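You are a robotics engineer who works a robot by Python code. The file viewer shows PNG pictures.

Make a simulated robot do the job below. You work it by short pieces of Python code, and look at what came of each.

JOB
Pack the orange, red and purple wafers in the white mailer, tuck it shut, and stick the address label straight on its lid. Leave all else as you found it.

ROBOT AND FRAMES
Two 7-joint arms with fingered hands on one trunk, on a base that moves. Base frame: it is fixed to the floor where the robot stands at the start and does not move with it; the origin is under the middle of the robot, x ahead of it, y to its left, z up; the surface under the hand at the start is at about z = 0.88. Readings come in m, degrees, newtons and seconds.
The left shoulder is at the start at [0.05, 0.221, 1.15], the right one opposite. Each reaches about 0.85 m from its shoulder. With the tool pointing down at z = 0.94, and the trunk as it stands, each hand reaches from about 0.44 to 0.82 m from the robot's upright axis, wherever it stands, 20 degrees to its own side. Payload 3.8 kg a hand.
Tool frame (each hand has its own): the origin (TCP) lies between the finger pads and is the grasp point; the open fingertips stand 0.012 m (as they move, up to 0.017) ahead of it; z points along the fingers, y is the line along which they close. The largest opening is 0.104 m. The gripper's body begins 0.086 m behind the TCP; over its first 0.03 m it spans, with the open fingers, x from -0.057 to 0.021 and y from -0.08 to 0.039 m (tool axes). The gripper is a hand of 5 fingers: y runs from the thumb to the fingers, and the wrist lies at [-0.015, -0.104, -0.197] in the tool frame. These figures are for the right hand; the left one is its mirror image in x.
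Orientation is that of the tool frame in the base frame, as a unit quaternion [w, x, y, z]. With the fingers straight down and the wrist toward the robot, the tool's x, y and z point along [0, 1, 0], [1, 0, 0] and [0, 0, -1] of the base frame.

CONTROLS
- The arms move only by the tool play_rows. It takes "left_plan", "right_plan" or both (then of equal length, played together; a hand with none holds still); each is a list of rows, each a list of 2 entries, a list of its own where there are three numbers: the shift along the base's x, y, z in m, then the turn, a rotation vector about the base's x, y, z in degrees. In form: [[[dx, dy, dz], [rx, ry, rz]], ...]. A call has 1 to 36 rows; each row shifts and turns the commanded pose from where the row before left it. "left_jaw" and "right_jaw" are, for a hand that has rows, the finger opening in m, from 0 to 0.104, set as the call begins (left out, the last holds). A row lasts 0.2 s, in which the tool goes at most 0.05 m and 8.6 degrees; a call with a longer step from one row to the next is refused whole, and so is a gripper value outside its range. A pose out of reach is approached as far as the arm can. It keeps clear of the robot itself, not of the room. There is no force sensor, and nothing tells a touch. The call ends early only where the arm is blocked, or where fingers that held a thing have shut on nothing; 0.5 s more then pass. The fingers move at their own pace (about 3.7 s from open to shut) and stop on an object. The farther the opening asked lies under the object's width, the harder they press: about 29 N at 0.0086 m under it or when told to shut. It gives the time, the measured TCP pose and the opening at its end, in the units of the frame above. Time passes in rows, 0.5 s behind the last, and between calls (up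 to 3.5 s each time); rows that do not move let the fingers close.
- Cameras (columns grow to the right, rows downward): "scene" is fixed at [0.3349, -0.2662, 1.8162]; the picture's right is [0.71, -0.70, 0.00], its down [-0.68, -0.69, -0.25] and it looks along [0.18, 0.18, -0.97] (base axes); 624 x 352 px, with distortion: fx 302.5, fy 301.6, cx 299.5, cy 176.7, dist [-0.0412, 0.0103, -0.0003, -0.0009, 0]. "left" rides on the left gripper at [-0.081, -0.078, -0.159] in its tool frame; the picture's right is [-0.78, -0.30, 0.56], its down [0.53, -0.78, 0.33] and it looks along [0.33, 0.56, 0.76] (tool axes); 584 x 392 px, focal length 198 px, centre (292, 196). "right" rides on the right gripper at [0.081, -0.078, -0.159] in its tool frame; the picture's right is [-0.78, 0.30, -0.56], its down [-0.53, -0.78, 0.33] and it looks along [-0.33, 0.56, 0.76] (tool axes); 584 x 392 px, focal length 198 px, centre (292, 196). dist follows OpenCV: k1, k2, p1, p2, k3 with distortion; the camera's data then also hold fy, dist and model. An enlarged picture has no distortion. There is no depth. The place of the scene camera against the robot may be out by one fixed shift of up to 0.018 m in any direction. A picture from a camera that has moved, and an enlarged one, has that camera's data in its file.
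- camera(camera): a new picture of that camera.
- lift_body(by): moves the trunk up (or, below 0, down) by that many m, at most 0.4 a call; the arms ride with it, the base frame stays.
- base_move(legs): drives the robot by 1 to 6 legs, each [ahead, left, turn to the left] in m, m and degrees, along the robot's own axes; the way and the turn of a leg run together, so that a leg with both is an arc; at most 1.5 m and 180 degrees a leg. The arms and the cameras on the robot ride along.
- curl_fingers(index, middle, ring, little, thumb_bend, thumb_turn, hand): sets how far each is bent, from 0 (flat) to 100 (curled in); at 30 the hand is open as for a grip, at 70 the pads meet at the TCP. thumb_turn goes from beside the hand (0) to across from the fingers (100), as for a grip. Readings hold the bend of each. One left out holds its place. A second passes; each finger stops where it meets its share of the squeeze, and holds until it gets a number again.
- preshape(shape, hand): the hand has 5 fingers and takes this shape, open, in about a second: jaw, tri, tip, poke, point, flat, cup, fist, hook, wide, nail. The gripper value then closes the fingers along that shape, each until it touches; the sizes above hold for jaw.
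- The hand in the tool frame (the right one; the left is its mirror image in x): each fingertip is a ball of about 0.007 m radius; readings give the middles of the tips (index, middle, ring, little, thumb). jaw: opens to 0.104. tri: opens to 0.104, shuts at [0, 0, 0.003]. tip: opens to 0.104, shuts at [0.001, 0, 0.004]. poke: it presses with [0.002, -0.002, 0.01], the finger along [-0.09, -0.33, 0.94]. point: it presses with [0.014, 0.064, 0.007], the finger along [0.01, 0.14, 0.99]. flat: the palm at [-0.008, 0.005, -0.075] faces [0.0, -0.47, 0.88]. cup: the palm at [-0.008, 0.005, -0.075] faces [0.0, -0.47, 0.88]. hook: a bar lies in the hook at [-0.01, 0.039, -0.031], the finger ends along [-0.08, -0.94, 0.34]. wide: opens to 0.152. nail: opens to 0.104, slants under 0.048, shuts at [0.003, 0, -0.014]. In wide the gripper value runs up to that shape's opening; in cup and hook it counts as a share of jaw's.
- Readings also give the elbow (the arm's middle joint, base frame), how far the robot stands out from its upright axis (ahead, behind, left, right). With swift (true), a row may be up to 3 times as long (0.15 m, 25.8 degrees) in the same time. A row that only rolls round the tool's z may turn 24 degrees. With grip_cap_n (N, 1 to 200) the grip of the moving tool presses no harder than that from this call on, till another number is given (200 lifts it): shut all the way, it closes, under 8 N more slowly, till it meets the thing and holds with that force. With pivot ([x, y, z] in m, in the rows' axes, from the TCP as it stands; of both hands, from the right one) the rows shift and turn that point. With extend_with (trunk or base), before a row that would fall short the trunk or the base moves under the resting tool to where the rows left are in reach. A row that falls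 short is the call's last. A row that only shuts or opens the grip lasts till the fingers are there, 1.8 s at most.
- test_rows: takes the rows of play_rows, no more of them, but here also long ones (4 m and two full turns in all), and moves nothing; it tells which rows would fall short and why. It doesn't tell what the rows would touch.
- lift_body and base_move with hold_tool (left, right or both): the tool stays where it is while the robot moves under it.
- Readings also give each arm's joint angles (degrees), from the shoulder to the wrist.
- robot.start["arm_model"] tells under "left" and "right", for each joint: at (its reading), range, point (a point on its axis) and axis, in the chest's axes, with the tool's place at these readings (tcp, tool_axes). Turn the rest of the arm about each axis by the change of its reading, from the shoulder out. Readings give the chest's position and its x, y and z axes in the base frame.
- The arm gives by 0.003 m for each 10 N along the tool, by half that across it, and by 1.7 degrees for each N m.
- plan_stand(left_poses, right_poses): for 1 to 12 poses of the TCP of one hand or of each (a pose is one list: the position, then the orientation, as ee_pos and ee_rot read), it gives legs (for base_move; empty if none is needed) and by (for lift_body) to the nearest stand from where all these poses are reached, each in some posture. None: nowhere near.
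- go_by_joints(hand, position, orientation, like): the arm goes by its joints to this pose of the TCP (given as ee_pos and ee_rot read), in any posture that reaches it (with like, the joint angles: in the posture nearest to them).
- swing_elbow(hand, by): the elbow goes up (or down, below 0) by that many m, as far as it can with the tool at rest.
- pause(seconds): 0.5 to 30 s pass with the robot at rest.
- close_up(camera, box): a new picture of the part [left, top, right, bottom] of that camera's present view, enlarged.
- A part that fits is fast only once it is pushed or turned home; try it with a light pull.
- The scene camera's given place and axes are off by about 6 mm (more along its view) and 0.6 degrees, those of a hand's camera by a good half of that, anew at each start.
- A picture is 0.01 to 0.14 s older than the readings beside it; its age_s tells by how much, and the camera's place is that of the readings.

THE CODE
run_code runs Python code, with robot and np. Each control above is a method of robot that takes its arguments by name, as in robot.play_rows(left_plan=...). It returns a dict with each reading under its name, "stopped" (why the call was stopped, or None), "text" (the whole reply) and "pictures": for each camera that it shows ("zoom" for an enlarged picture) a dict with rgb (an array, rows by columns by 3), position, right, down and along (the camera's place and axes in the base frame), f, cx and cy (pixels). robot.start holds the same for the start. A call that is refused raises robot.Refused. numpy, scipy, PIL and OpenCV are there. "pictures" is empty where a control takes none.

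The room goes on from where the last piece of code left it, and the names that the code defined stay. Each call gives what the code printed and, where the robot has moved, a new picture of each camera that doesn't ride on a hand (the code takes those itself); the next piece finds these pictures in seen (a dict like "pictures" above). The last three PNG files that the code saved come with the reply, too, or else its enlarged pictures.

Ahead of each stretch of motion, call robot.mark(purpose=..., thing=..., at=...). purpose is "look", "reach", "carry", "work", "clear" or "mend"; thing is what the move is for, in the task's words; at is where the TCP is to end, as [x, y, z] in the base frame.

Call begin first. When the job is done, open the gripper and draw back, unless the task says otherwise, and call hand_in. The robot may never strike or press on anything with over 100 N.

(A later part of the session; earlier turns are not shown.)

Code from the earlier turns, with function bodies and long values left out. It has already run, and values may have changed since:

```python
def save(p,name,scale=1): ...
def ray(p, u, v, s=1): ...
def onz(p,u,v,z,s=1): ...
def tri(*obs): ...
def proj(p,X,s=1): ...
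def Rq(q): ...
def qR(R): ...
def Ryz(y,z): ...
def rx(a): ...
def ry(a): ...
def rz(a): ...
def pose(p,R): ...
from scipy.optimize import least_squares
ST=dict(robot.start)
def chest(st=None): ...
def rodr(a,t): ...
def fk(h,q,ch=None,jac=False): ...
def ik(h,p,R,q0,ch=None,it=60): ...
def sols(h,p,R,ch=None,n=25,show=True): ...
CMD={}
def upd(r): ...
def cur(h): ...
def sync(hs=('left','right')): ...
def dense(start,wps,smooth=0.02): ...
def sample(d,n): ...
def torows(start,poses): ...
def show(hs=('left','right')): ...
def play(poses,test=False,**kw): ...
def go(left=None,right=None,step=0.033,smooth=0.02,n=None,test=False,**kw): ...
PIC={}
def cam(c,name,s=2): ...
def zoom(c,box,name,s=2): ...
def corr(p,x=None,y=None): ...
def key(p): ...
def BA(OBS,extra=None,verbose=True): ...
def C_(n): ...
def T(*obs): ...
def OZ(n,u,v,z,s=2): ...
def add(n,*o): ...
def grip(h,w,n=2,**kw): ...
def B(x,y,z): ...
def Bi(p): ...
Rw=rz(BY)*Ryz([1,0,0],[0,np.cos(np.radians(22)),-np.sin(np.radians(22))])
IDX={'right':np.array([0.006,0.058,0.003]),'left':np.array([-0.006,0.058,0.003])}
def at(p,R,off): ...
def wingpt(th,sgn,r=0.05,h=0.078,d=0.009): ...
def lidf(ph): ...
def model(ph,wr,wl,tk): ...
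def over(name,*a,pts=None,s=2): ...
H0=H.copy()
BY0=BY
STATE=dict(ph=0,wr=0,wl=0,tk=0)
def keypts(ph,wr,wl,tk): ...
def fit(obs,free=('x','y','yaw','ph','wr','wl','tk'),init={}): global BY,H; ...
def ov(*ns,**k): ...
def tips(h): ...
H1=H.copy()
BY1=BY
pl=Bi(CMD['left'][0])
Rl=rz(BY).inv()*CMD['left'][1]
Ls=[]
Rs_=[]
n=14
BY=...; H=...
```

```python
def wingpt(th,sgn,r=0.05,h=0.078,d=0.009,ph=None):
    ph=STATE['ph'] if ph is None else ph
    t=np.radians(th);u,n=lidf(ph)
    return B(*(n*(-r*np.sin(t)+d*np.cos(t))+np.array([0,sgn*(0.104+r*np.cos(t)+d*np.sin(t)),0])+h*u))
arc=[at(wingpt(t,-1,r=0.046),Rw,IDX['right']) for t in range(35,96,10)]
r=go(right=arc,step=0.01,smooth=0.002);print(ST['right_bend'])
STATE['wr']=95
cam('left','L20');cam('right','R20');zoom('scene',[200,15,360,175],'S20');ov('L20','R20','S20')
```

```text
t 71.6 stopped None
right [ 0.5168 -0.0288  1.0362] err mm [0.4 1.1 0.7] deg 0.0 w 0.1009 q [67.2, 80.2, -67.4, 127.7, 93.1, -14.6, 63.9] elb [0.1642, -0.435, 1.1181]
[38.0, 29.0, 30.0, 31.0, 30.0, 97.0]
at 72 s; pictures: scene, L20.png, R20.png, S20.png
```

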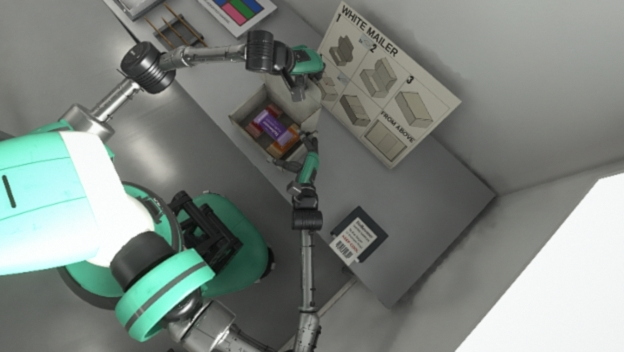

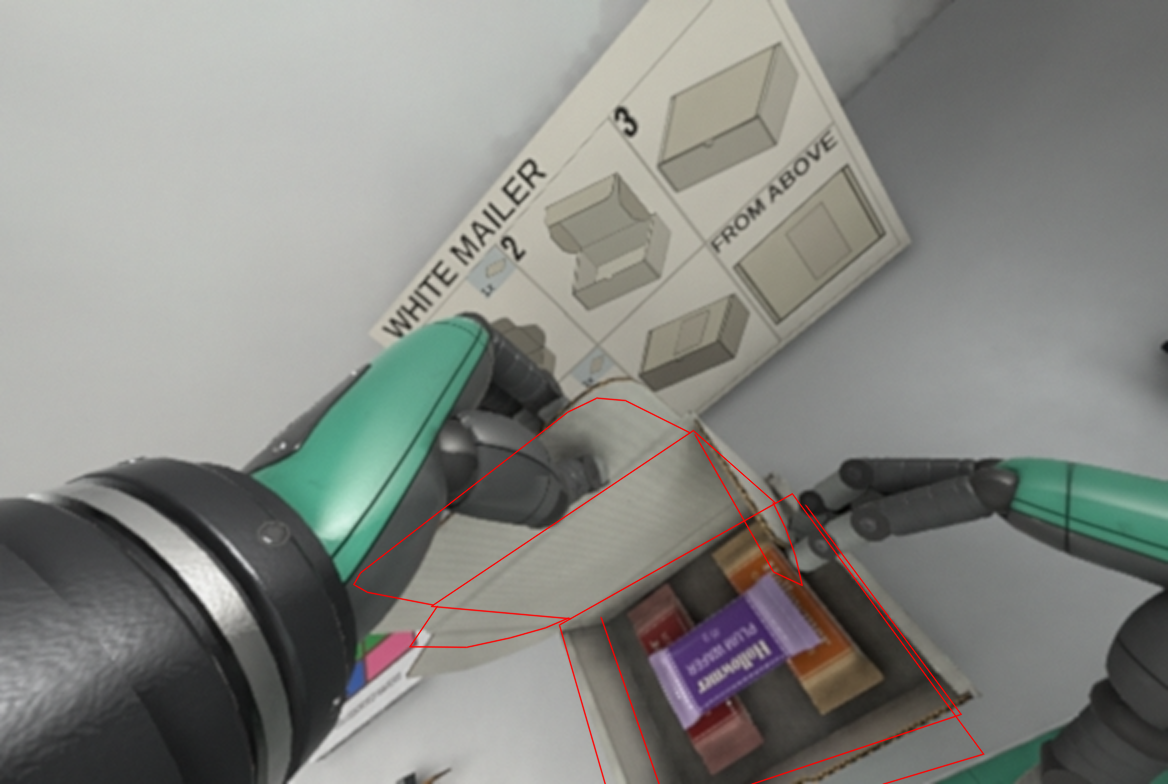

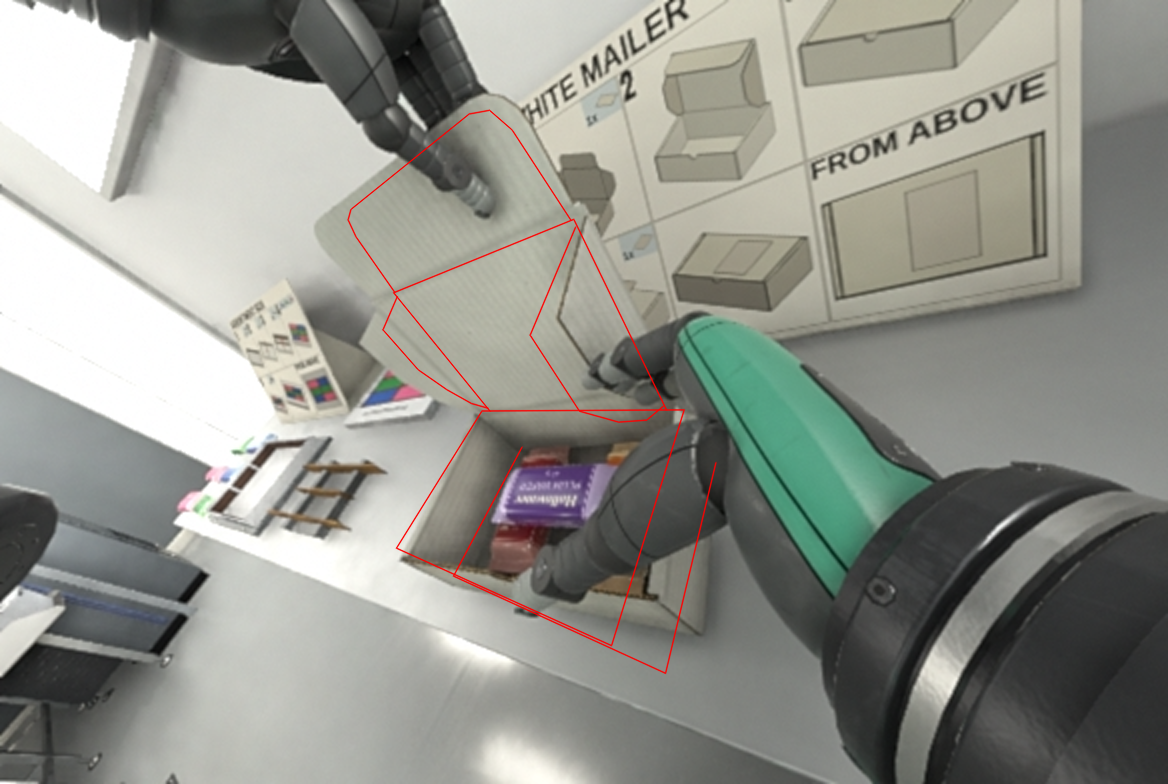

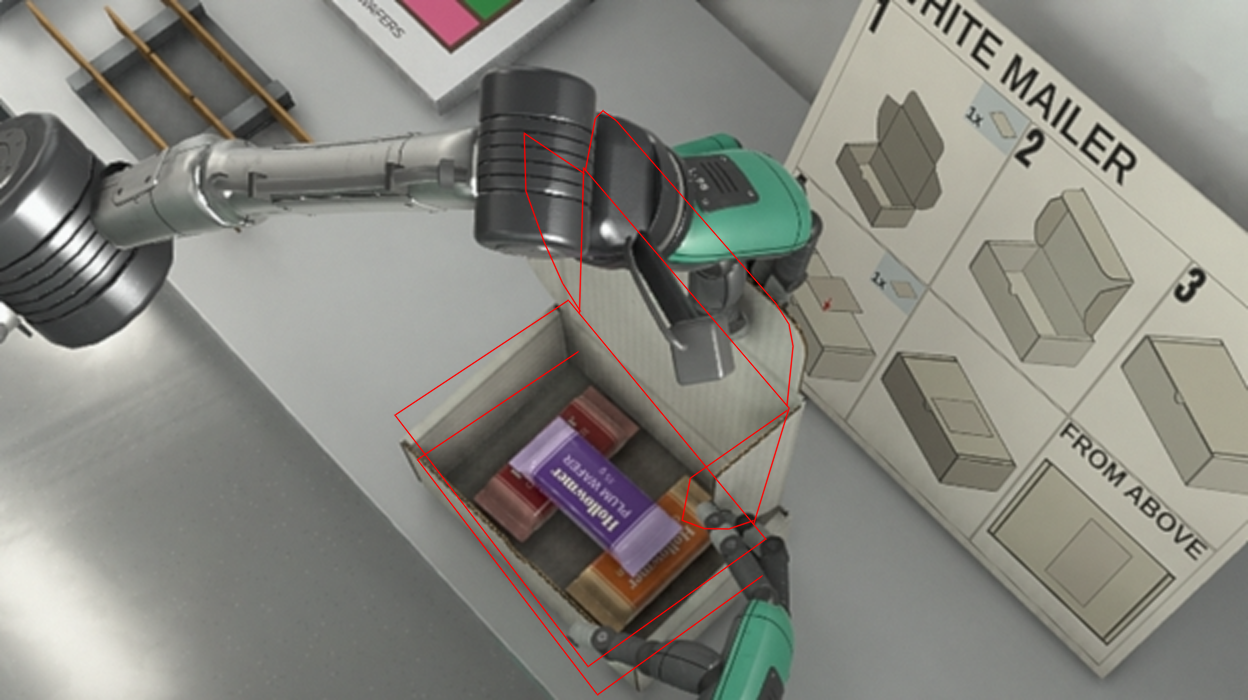

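```python
fit([('FRt','L20',981,695),('lidR','L20',693,411),('FLt','S20',402,446),('BLt','S20',555,303),('BRt','S20',790,513),('lidR','S20',802,396),('lidR','R20',582,203),('FLt','R20',398,559),('FRb','R20',701,635),('wRt','R20',556,316),('wRt','S20',716,480),('wLt','L20',409,674)],free=('x','y','yaw','ph','wr'))
print([Bi(t) for t in tips('right')],Bi(cur('left')[0]),ST['left_fingertips'])
zoom('left',[320,190,460,310],'L20a');ov('L20a',pts=tips('right'));ov('R20','S20')
```

```text
{'x': 627.9, 'y': 76.6, 'yaw': 0.3, 'ph': -5.6, 'wr': 92.2, 'wl': 0.8, 'tk': 0.0} [1.2 7.2 3.8 4.7 7.  1.6 2.  4.1 5.8 1.1 0.3 2.6]
[array([-0.0642, -0.0974,  0.0839]), array([-0.0515, -0.1084,  0.0681]), array([-0.0518, -0.1171,  0.0543]), array([-0.0559, -0.1389,  0.0478]), array([-0.1714, -0.1018,  0.0798])] [ 0.0133 -0.0582  0.1791] [[-0.0023, 0.0057, 0.0025], [0.0109, 0.0036, 0.006], [0.0268, 0.0006, -0.001], [0.0416, 0.001, -0.0138], [0.0009, -0.0065, 0.0018]]
at 72 s; pictures: L20a.png, R20.png, S20.png
```

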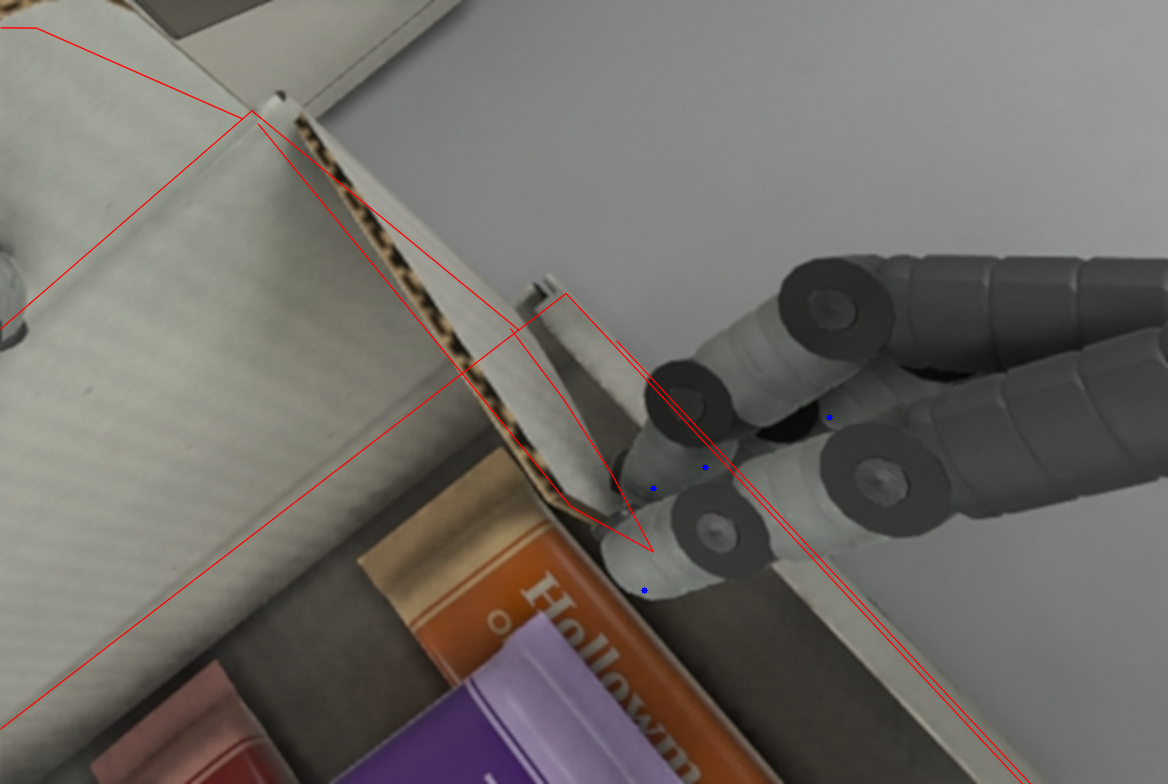

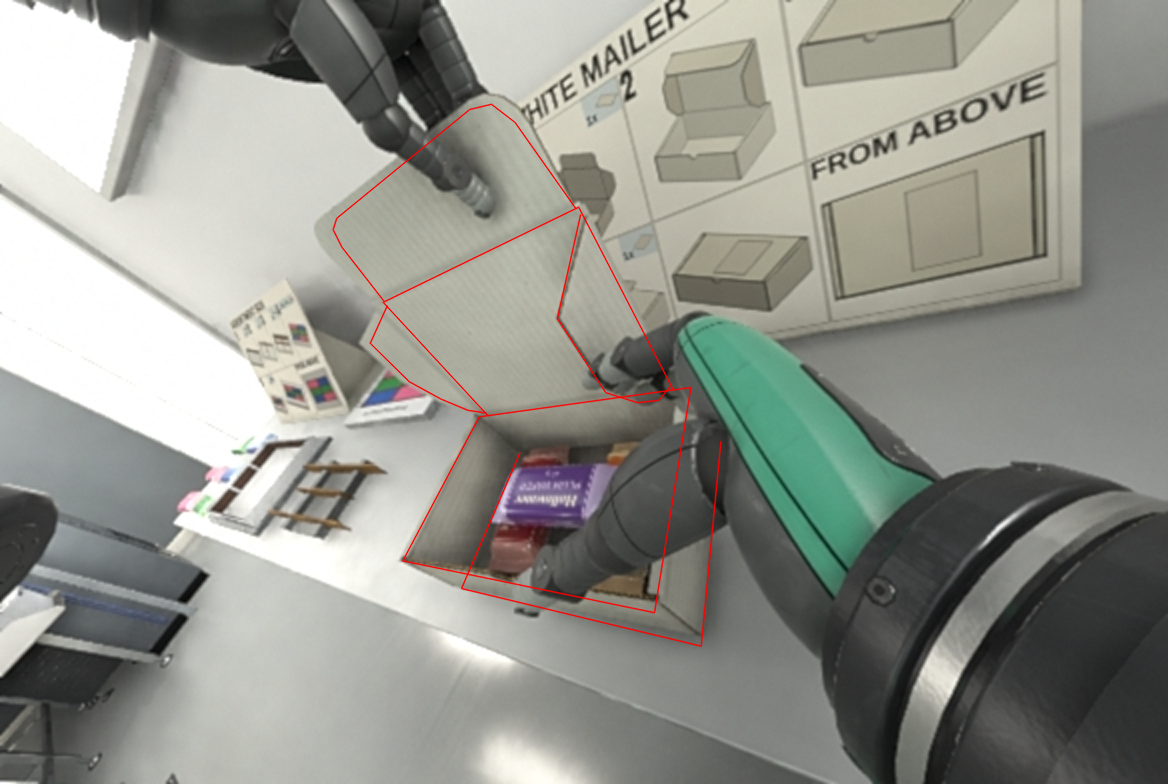

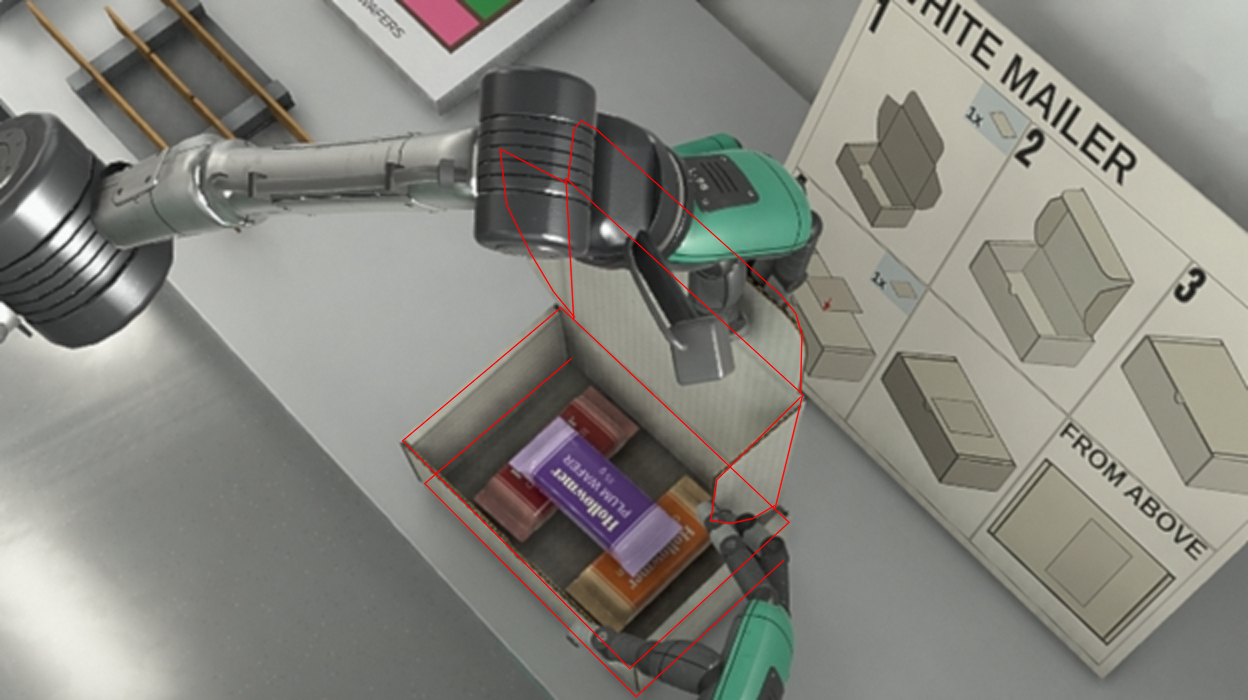

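```python
MID={'right':np.array([-0.0107,0.059,0.004]),'left':np.array([0.0107,0.059,0.004])}
arc=[at(wingpt(t,-1,r=0.057,h=0.064),Rw,MID['right']) for t in (102,110,120,130)]
print([Bi(a[0]) for a in arc],Bi(CMD['right'][0]))
r=go(right=arc,step=0.01,smooth=0.002);print(ST['right_bend'])
STATE['wr']=127
cam('left','L21');cam('right','R21');zoom('scene',[200,15,360,175],'S21');ov('L21','R21','S21')
```

```text
[array([-0.1101, -0.0991,  0.0807]), array([-0.1091, -0.0911,  0.0806]), array([-0.1063, -0.0815,  0.0804]), array([-0.1019, -0.0724,  0.0799])] [-0.1119 -0.106   0.0795]
t 73.4 stopped None
right [0.5259 0.0045 1.0372] err mm [-0.4  0.8  1.3] deg 0.0 w 0.1012 q [70.3, 73.5, -70.0, 126.8, 72.4, -16.7, 84.2] elb [0.191, -0.4252, 1.1057]
[31.0, 30.0, 30.0, 31.0, 30.0, 97.0]
at 74 s; pictures: scene, L21.png, R21.png, S21.png
```

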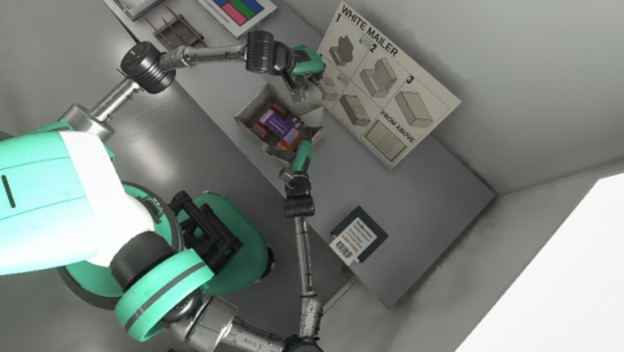

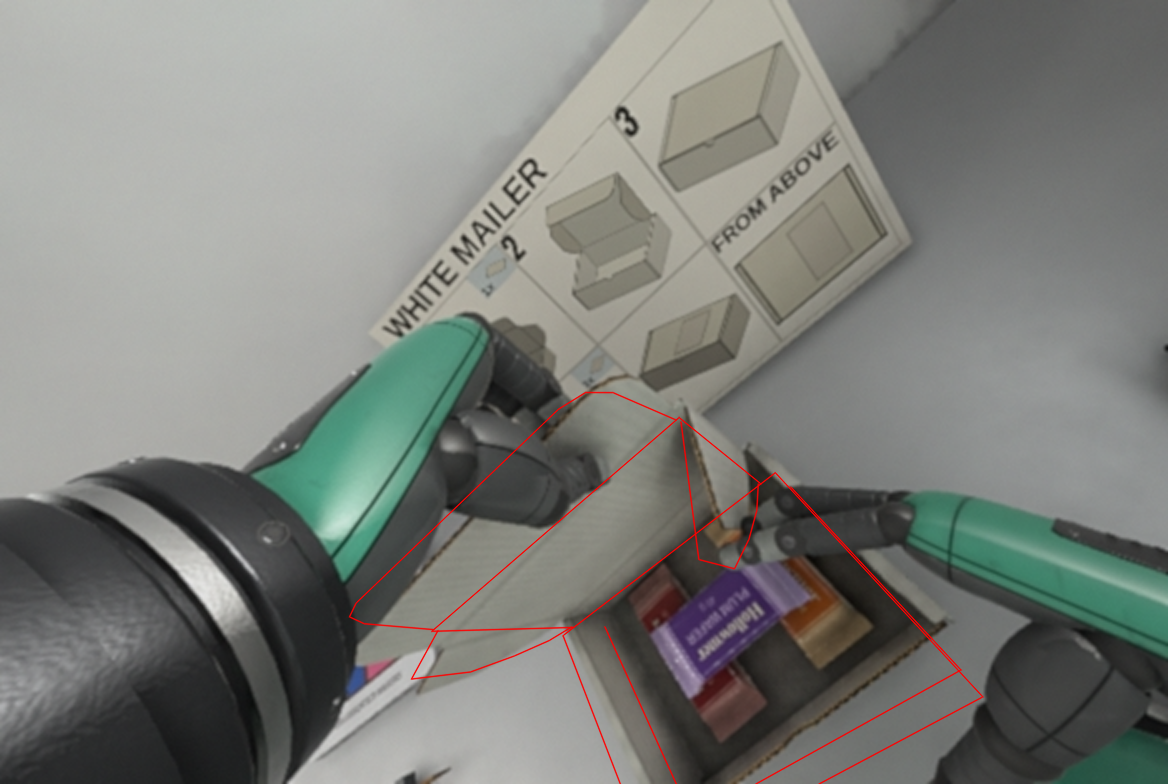

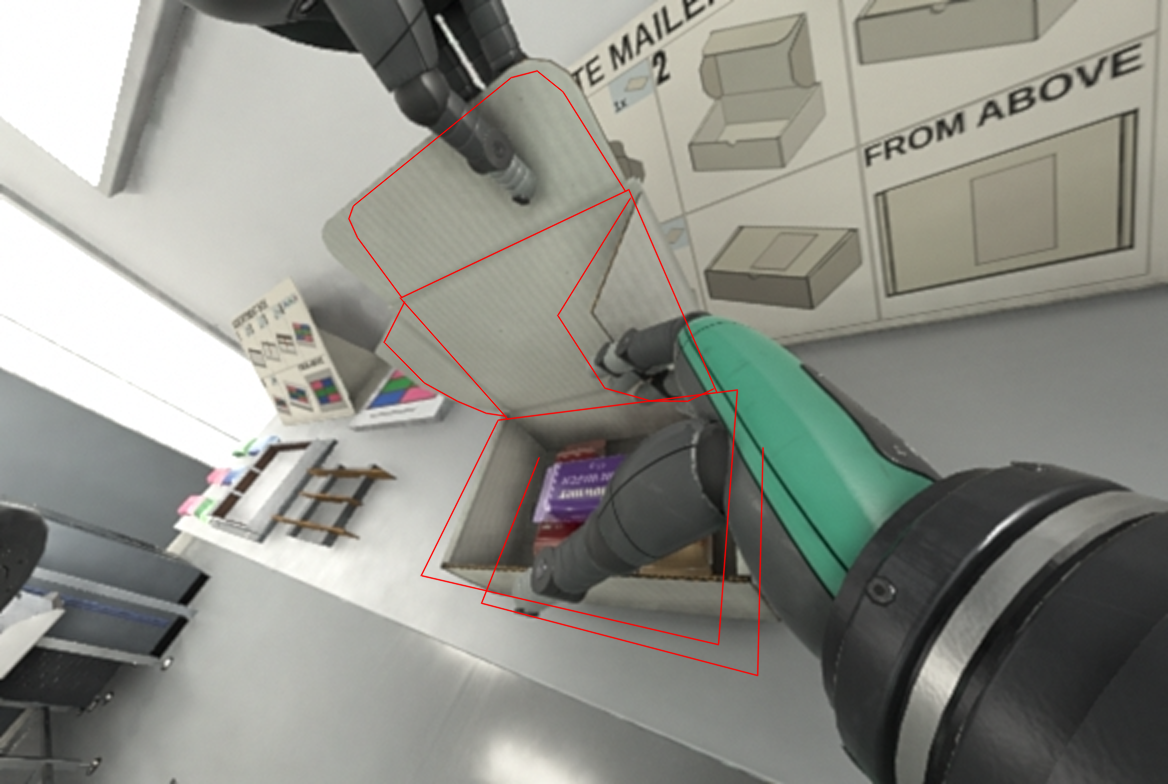

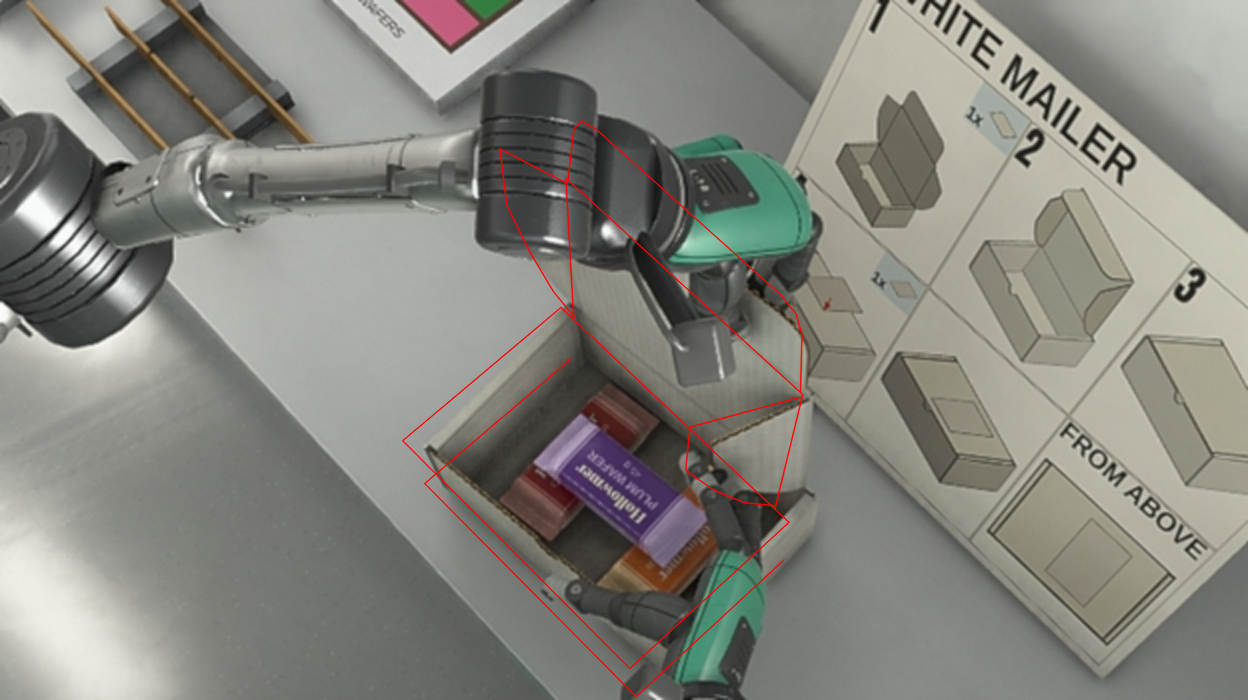

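```python
TILT=dict(roll=0.,pitch=0.)
def RB(): return rz(BY)*ry(TILT['pitch'])*rx(TILT['roll'])
def B(x,y,z): return H+RB().apply([x,y,z])
def Bi(p): return RB().inv().apply(np.array(p)-H)
def fit(obs,free=('x','y','yaw','ph','wr','wl','tk'),init={}):
    global H,BY
    v0=dict(x=H[0]*1000,y=H[1]*1000,z=956.,roll=0.,pitch=0.,yaw=BY,**STATE);v0.update(init)
    def res(v,det=False):
        s=dict(v0);s.update(zip(free,v));K=keypts(s['ph'],s['wr'],s['wl'],s['tk']);out=[]
        Rr_=rz(s['yaw'])*ry(s['pitch'])*rx(s['roll'])
        W=lambda q:np.array([s['x'],s['y'],s['z']])/1000+Rr_.apply(q)
        for k,pn,u,w in obs:
            o,d=ray(C_(pn),u,w,2)
            if '-' in k:
                a,b=[W(K[j]) for j in k.split('-')];m=np.cross(b-a,d);m/=np.linalg.norm(m);out.append(m*((a-o)@m)*1000)
            else: out.append(np.cross(W(K[k])-o,d)*1000)
        if det: return s,np.linalg.norm(out,axis=1).round(1)
        return np.r_[np.ravel(out),0.01*(v-[v0[k] for k in free])]
    s,e=res(least_squares(res,np.array([v0[k] for k in free],float),loss='soft_l1').x,True)
    H=np.array([s['x'],s['y'],s['z']])/1000;BY=s['yaw'];STATE.update({k:s[k] for k in STATE});TILT.update({k:s[k] for k in TILT});print({k:round(float(v),1) for k,v in s.items()},e)
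ALL=('x','y','z','roll','pitch','yaw','ph')
fit([('FRt','L21',954,620),('lidR','L21',682,401),('wRt','L21',722,537),('FLt','S21',424,450),('BLt','S21',569,304),('BRt','S21',816,495),('lidR','S21',809,393),('lidR','R21',636,180),('FLt','R21',440,566),('FRb','R21',777,620),('wRt','R21',592,314),('wRt','S21',710,447),('wLt','L21',418,690)],free=ALL+('wr',))
print([Bi(t) for t in tips('right')],Bi(cur('left')[0]),ST['left_fingertips'])
zoom('left',[320,190,460,310],'L21a');ov('L21a',pts=tips('right'));ov('R21','S21')
```

```text
{'x': 646.9, 'y': 75.4, 'z': 954.9, 'roll': 0.3, 'pitch': -0.4, 'yaw': 5.3, 'ph': 2.4, 'wr': 118.9, 'wl': 0.8, 'tk': 0.0} [3.8 3.6 0.5 2.7 1.  2.2 3.5 0.5 0.5 3.4 1.6 0.5 4. ]
[array([-0.0678, -0.0599,  0.0881]), array([-0.0688, -0.0661,  0.0717]), array([-0.0682, -0.0765,  0.0573]), array([-0.0743, -0.0979,  0.0509]), array([-0.1858, -0.0505,  0.0835])] [-0.009  -0.0555  0.1803] [[-0.0034, 0.0059, 0.0027], [0.0096, 0.0028, 0.0036], [0.0269, -0.0015, -0.0019], [0.042, 0.0014, -0.0126], [0.0, -0.0062, 0.0017]]
at 74 s; pictures: L21a.png, R21.png, S21.png
```

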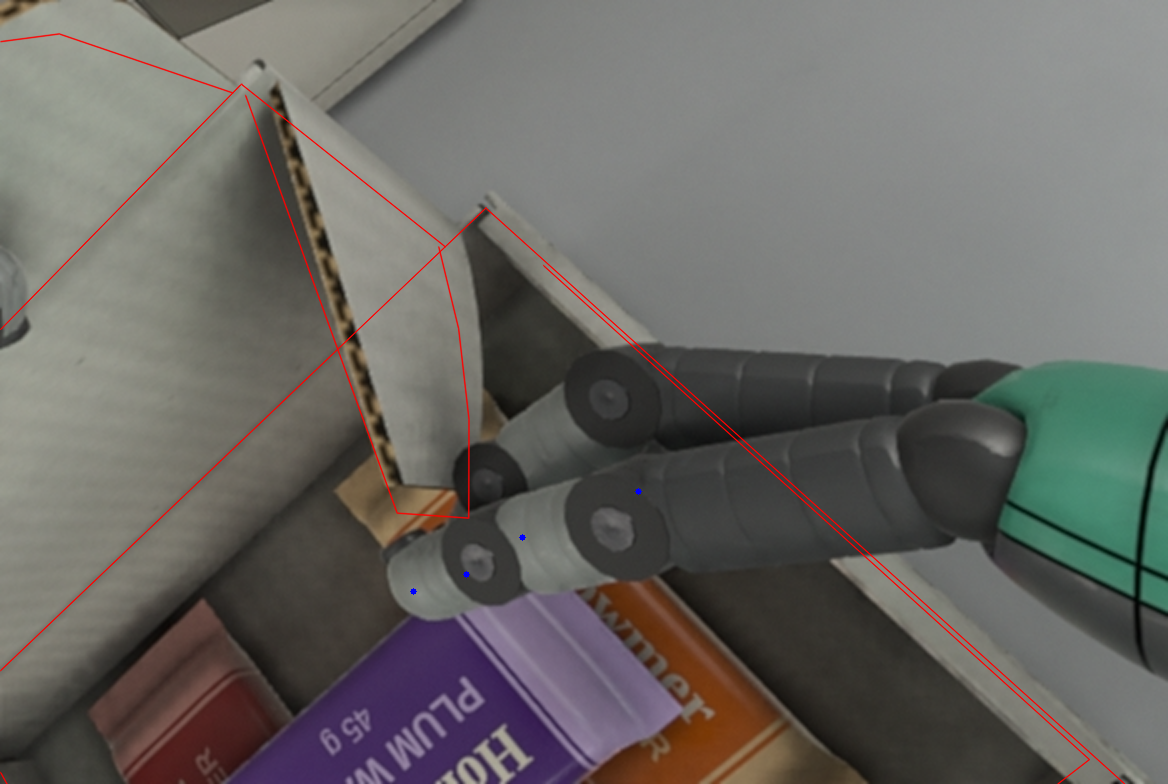

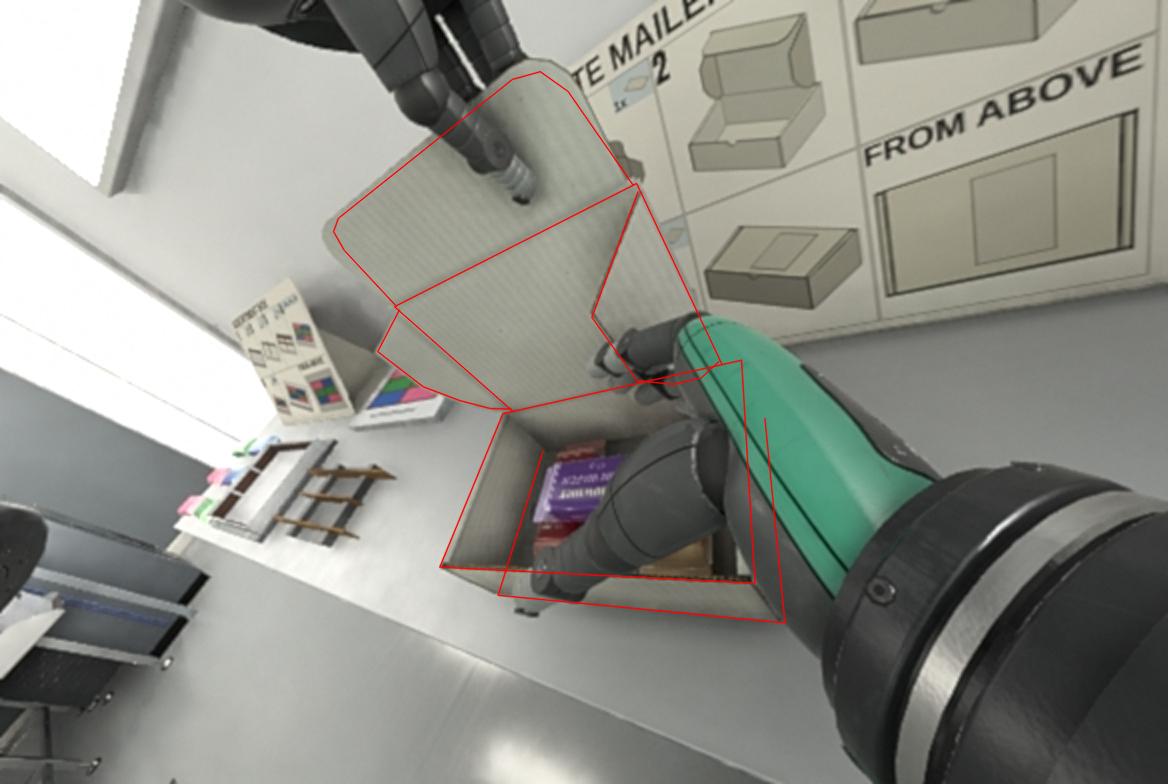

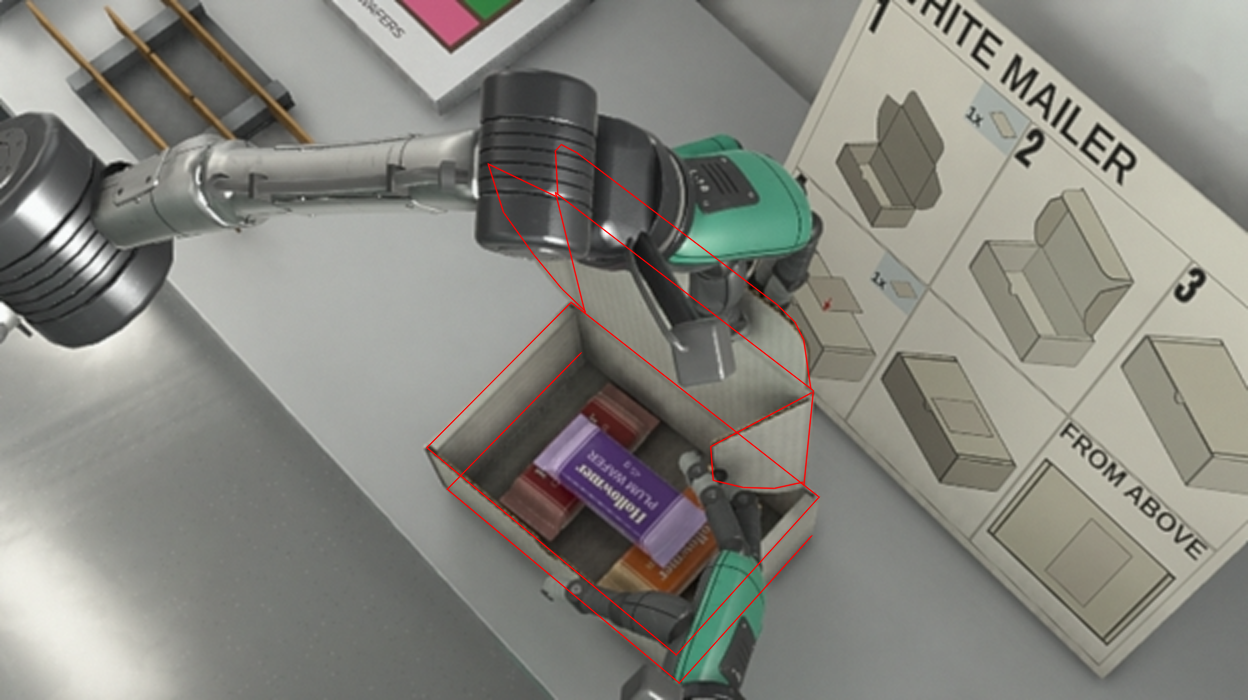

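```python
p=CMD['right'][0]+[0,-0.075,0.015]
robot.mark(purpose='clear',thing="mailer's right wing",at=[float(v) for v in p])
r=go(right=[(p,Rw)],step=0.018)
STATE['wr']=95
cam('left','L22');cam('right','R22');zoom('scene',[200,15,360,175],'S22');ov('L22','R22','S22')
```

```text
t 75.6 stopped None
right [ 0.5264 -0.0698  1.0527] err mm [0.1 1.5 1.8] deg 0.1 w 0.1012 q [66.4, 84.4, -63.9, 123.6, 121.0, -18.2, 37.9] elb [0.1434, -0.438, 1.1317]
at 76 s; pictures: scene, L22.png, R22.png, S22.png
```

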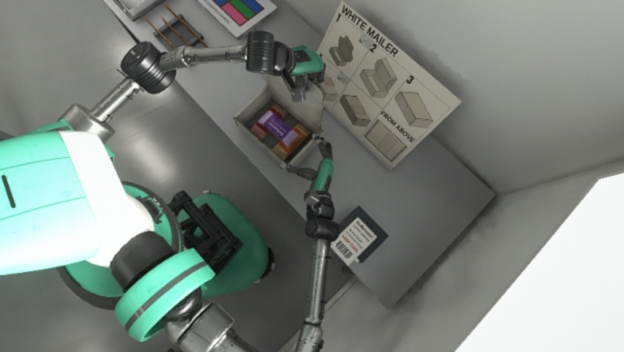

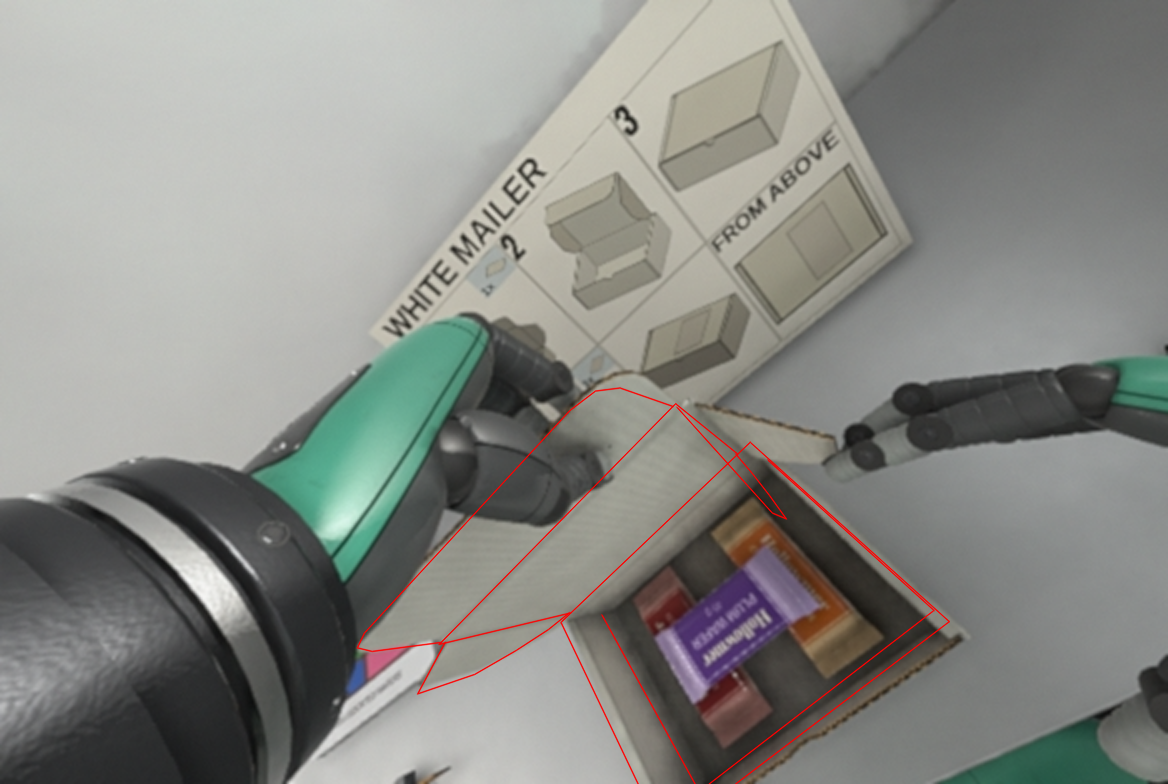

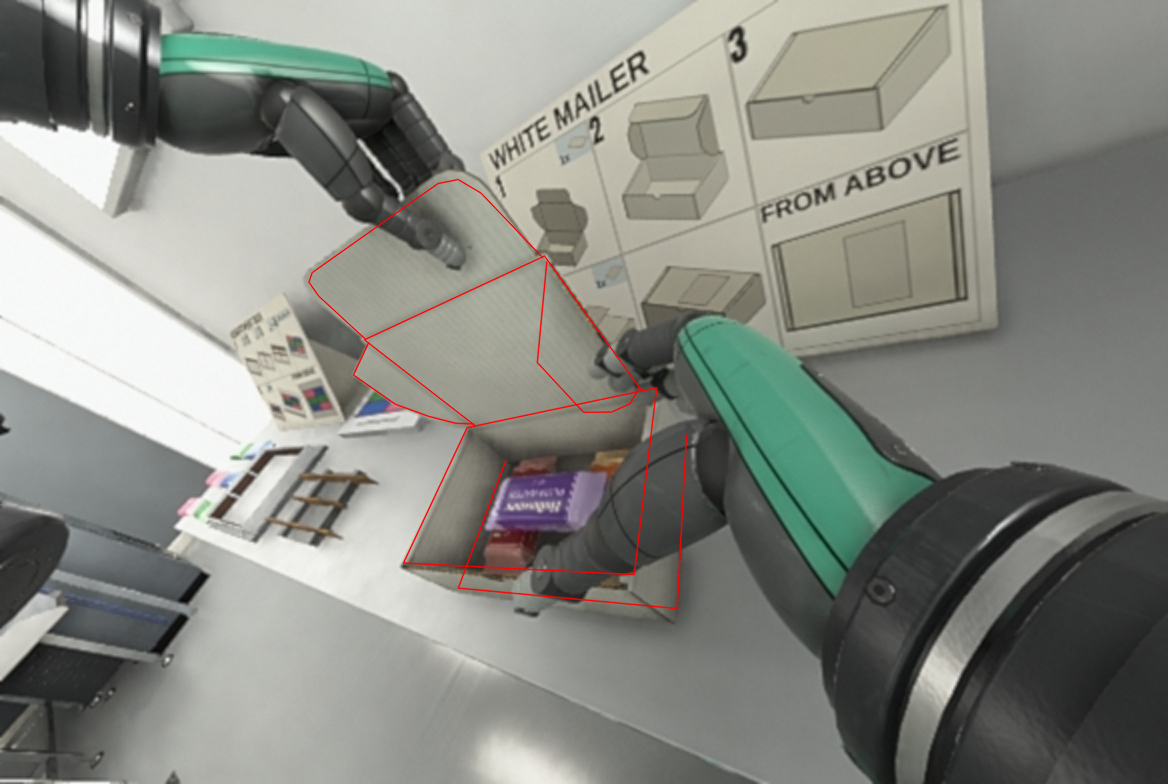

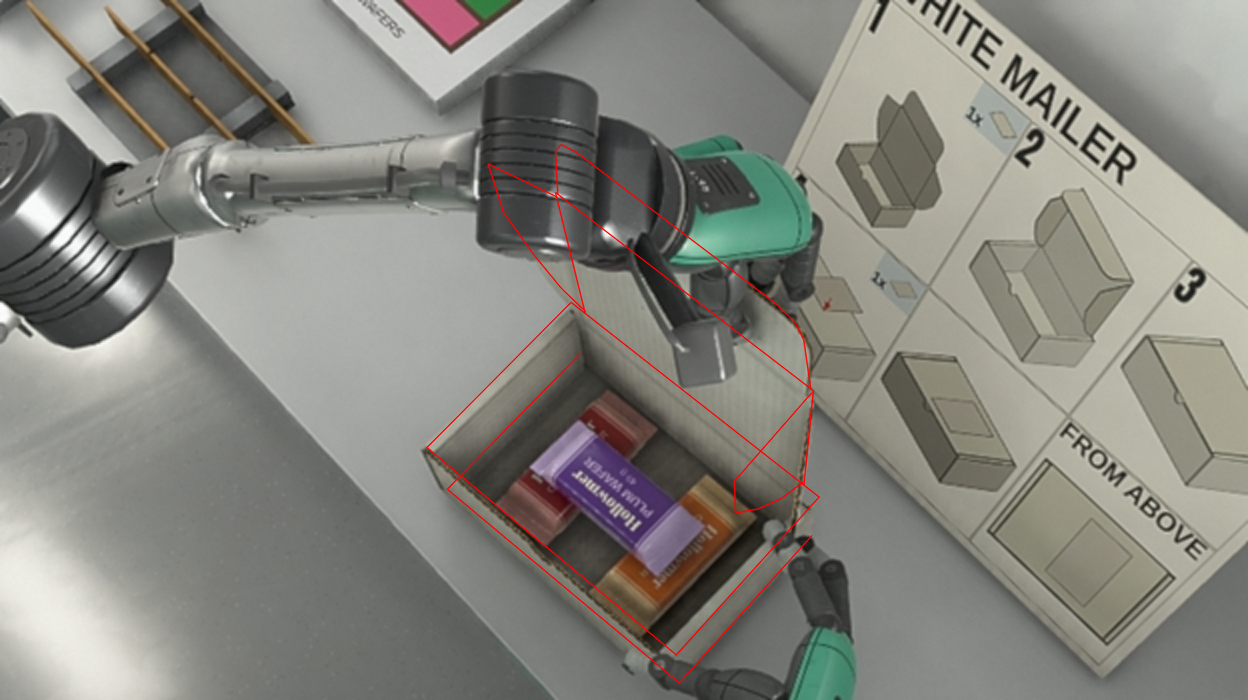

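```python
fit([('FRt','L22',970,636),('lidR','L22',685,400),('wRt','L22',833,438),('FLt','S22',422,452),('BLt','S22',570,309),('BRt','S22',812,507),('lidR','S22',810,398),('lidR','R22',545,255),('FLt','R22',401,567),('FRb','R22',675,622),('wLt','L22',419,692)],free=('x','y','yaw','ph','wr'))
print([Bi(t) for t in tips('right')],Bi(cur('left')[0]),ST['left_fingertips'])
zoom('left',[335,170,475,270],'L22a');zoom('scene',[300,115,340,160],'S22a');zoom('right',[260,115,370,215],'R22a')
```

```text
{'x': 640.4, 'y': 71.0, 'z': 956.0, 'roll': 0.0, 'pitch': 0.0, 'yaw': 4.3, 'ph': 1.4, 'wr': 54.2, 'wl': 0.8, 'tk': 0.0} [1.4 1.3 0.2 0.6 0.7 1.9 1.6 0.9 0.8 0.3 0.5]
[array([-0.0654, -0.1317,  0.1016]), array([-0.0645, -0.1378,  0.0854]), array([-0.0653, -0.1481,  0.0708]), array([-0.0709, -0.1696,  0.0642]), array([-0.1836, -0.1248,  0.0963])] [-0.0026 -0.0528  0.1786] [[-0.0077, 0.0066, 0.0036], [0.0117, 0.0031, 0.0036], [0.027, 0.0002, -0.0014], [0.042, 0.0014, -0.0126], [-0.0014, -0.0057, 0.0035]]
at 76 s; pictures: L22a.png, S22a.png, R22a.png
```

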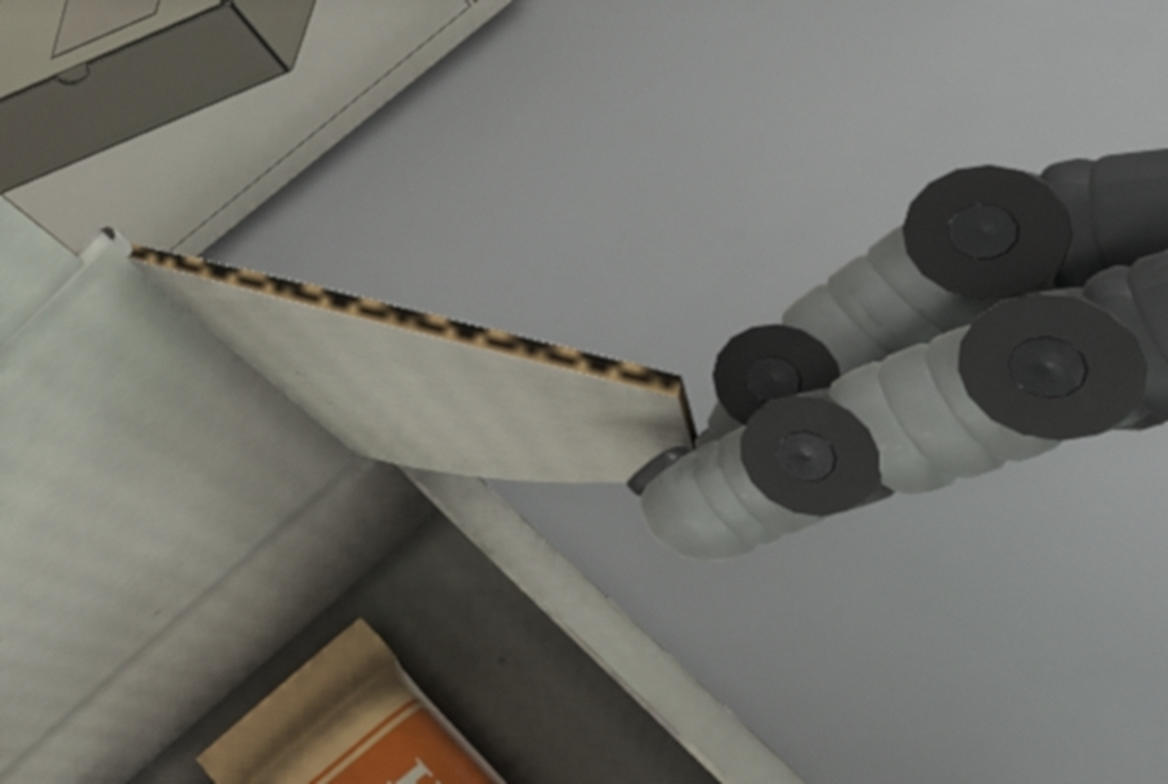

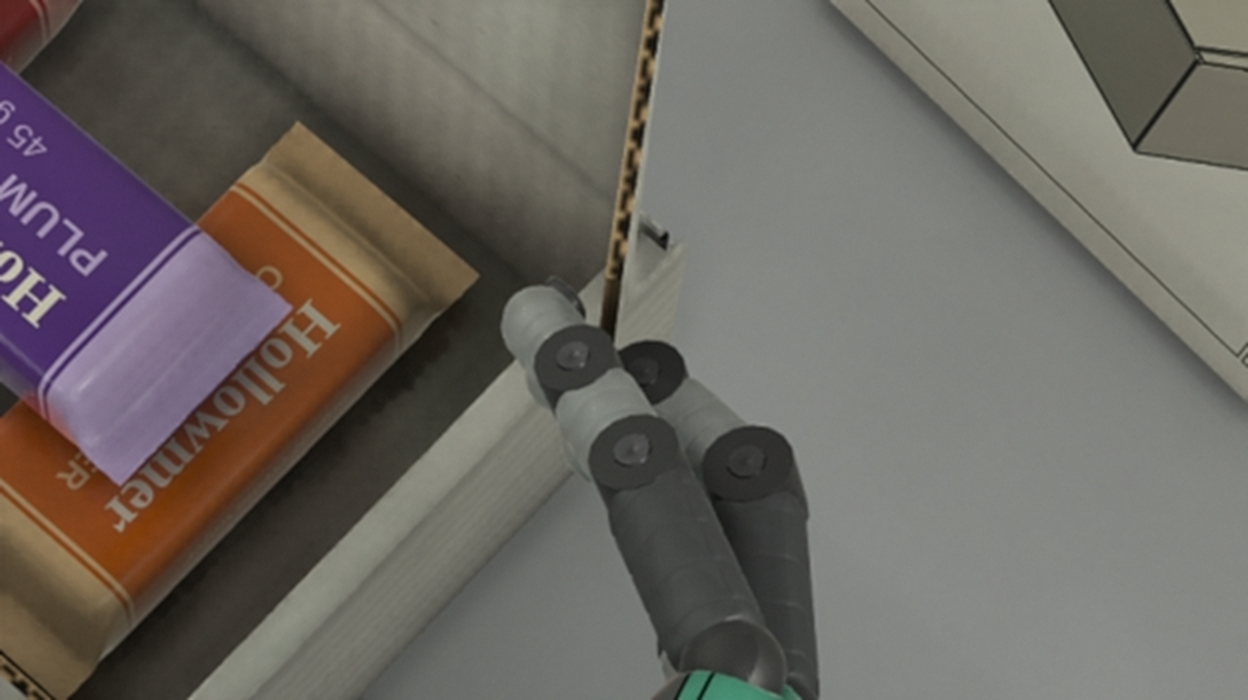

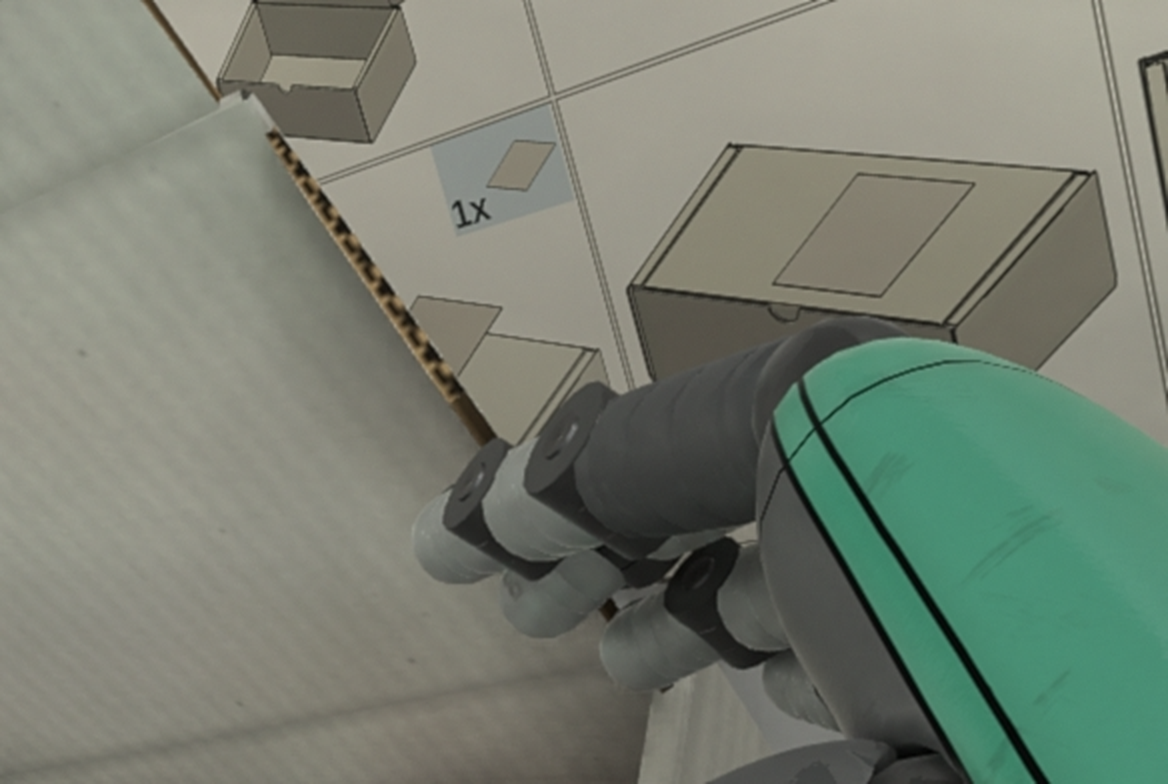

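```python
Rw=rz(2)*Ryz([1,0,0],[0,np.cos(np.radians(22)),-np.sin(np.radians(22))])
w=[at(B(-0.076,-0.142,0.095),Rw,IDX['right']),at(B(-0.068,-0.165,0.09),Rw,IDX['right']),at(B(-0.045,-0.183,0.09),Rw,IDX['right'])]
robot.mark(purpose='mend',thing="mailer's right wing",at=[float(v) for v in w[-1][0]])
r=go(right=w,step=0.018,smooth=0.004)
cam('left','L23');zoom('scene',[200,15,360,175],'S23');ov('L23','S23')
```

```text
t 77.3 stopped None
right [ 0.5507 -0.1218  1.0412] err mm [-0.6  0.1 -0.4] deg 0.2 w 0.1012 q [61.7, 83.0, -59.3, 111.2, 143.5, -28.7, 12.1] elb [0.1453, -0.4359, 1.1264]
at 77 s; pictures: scene, L23.png, S23.png
```

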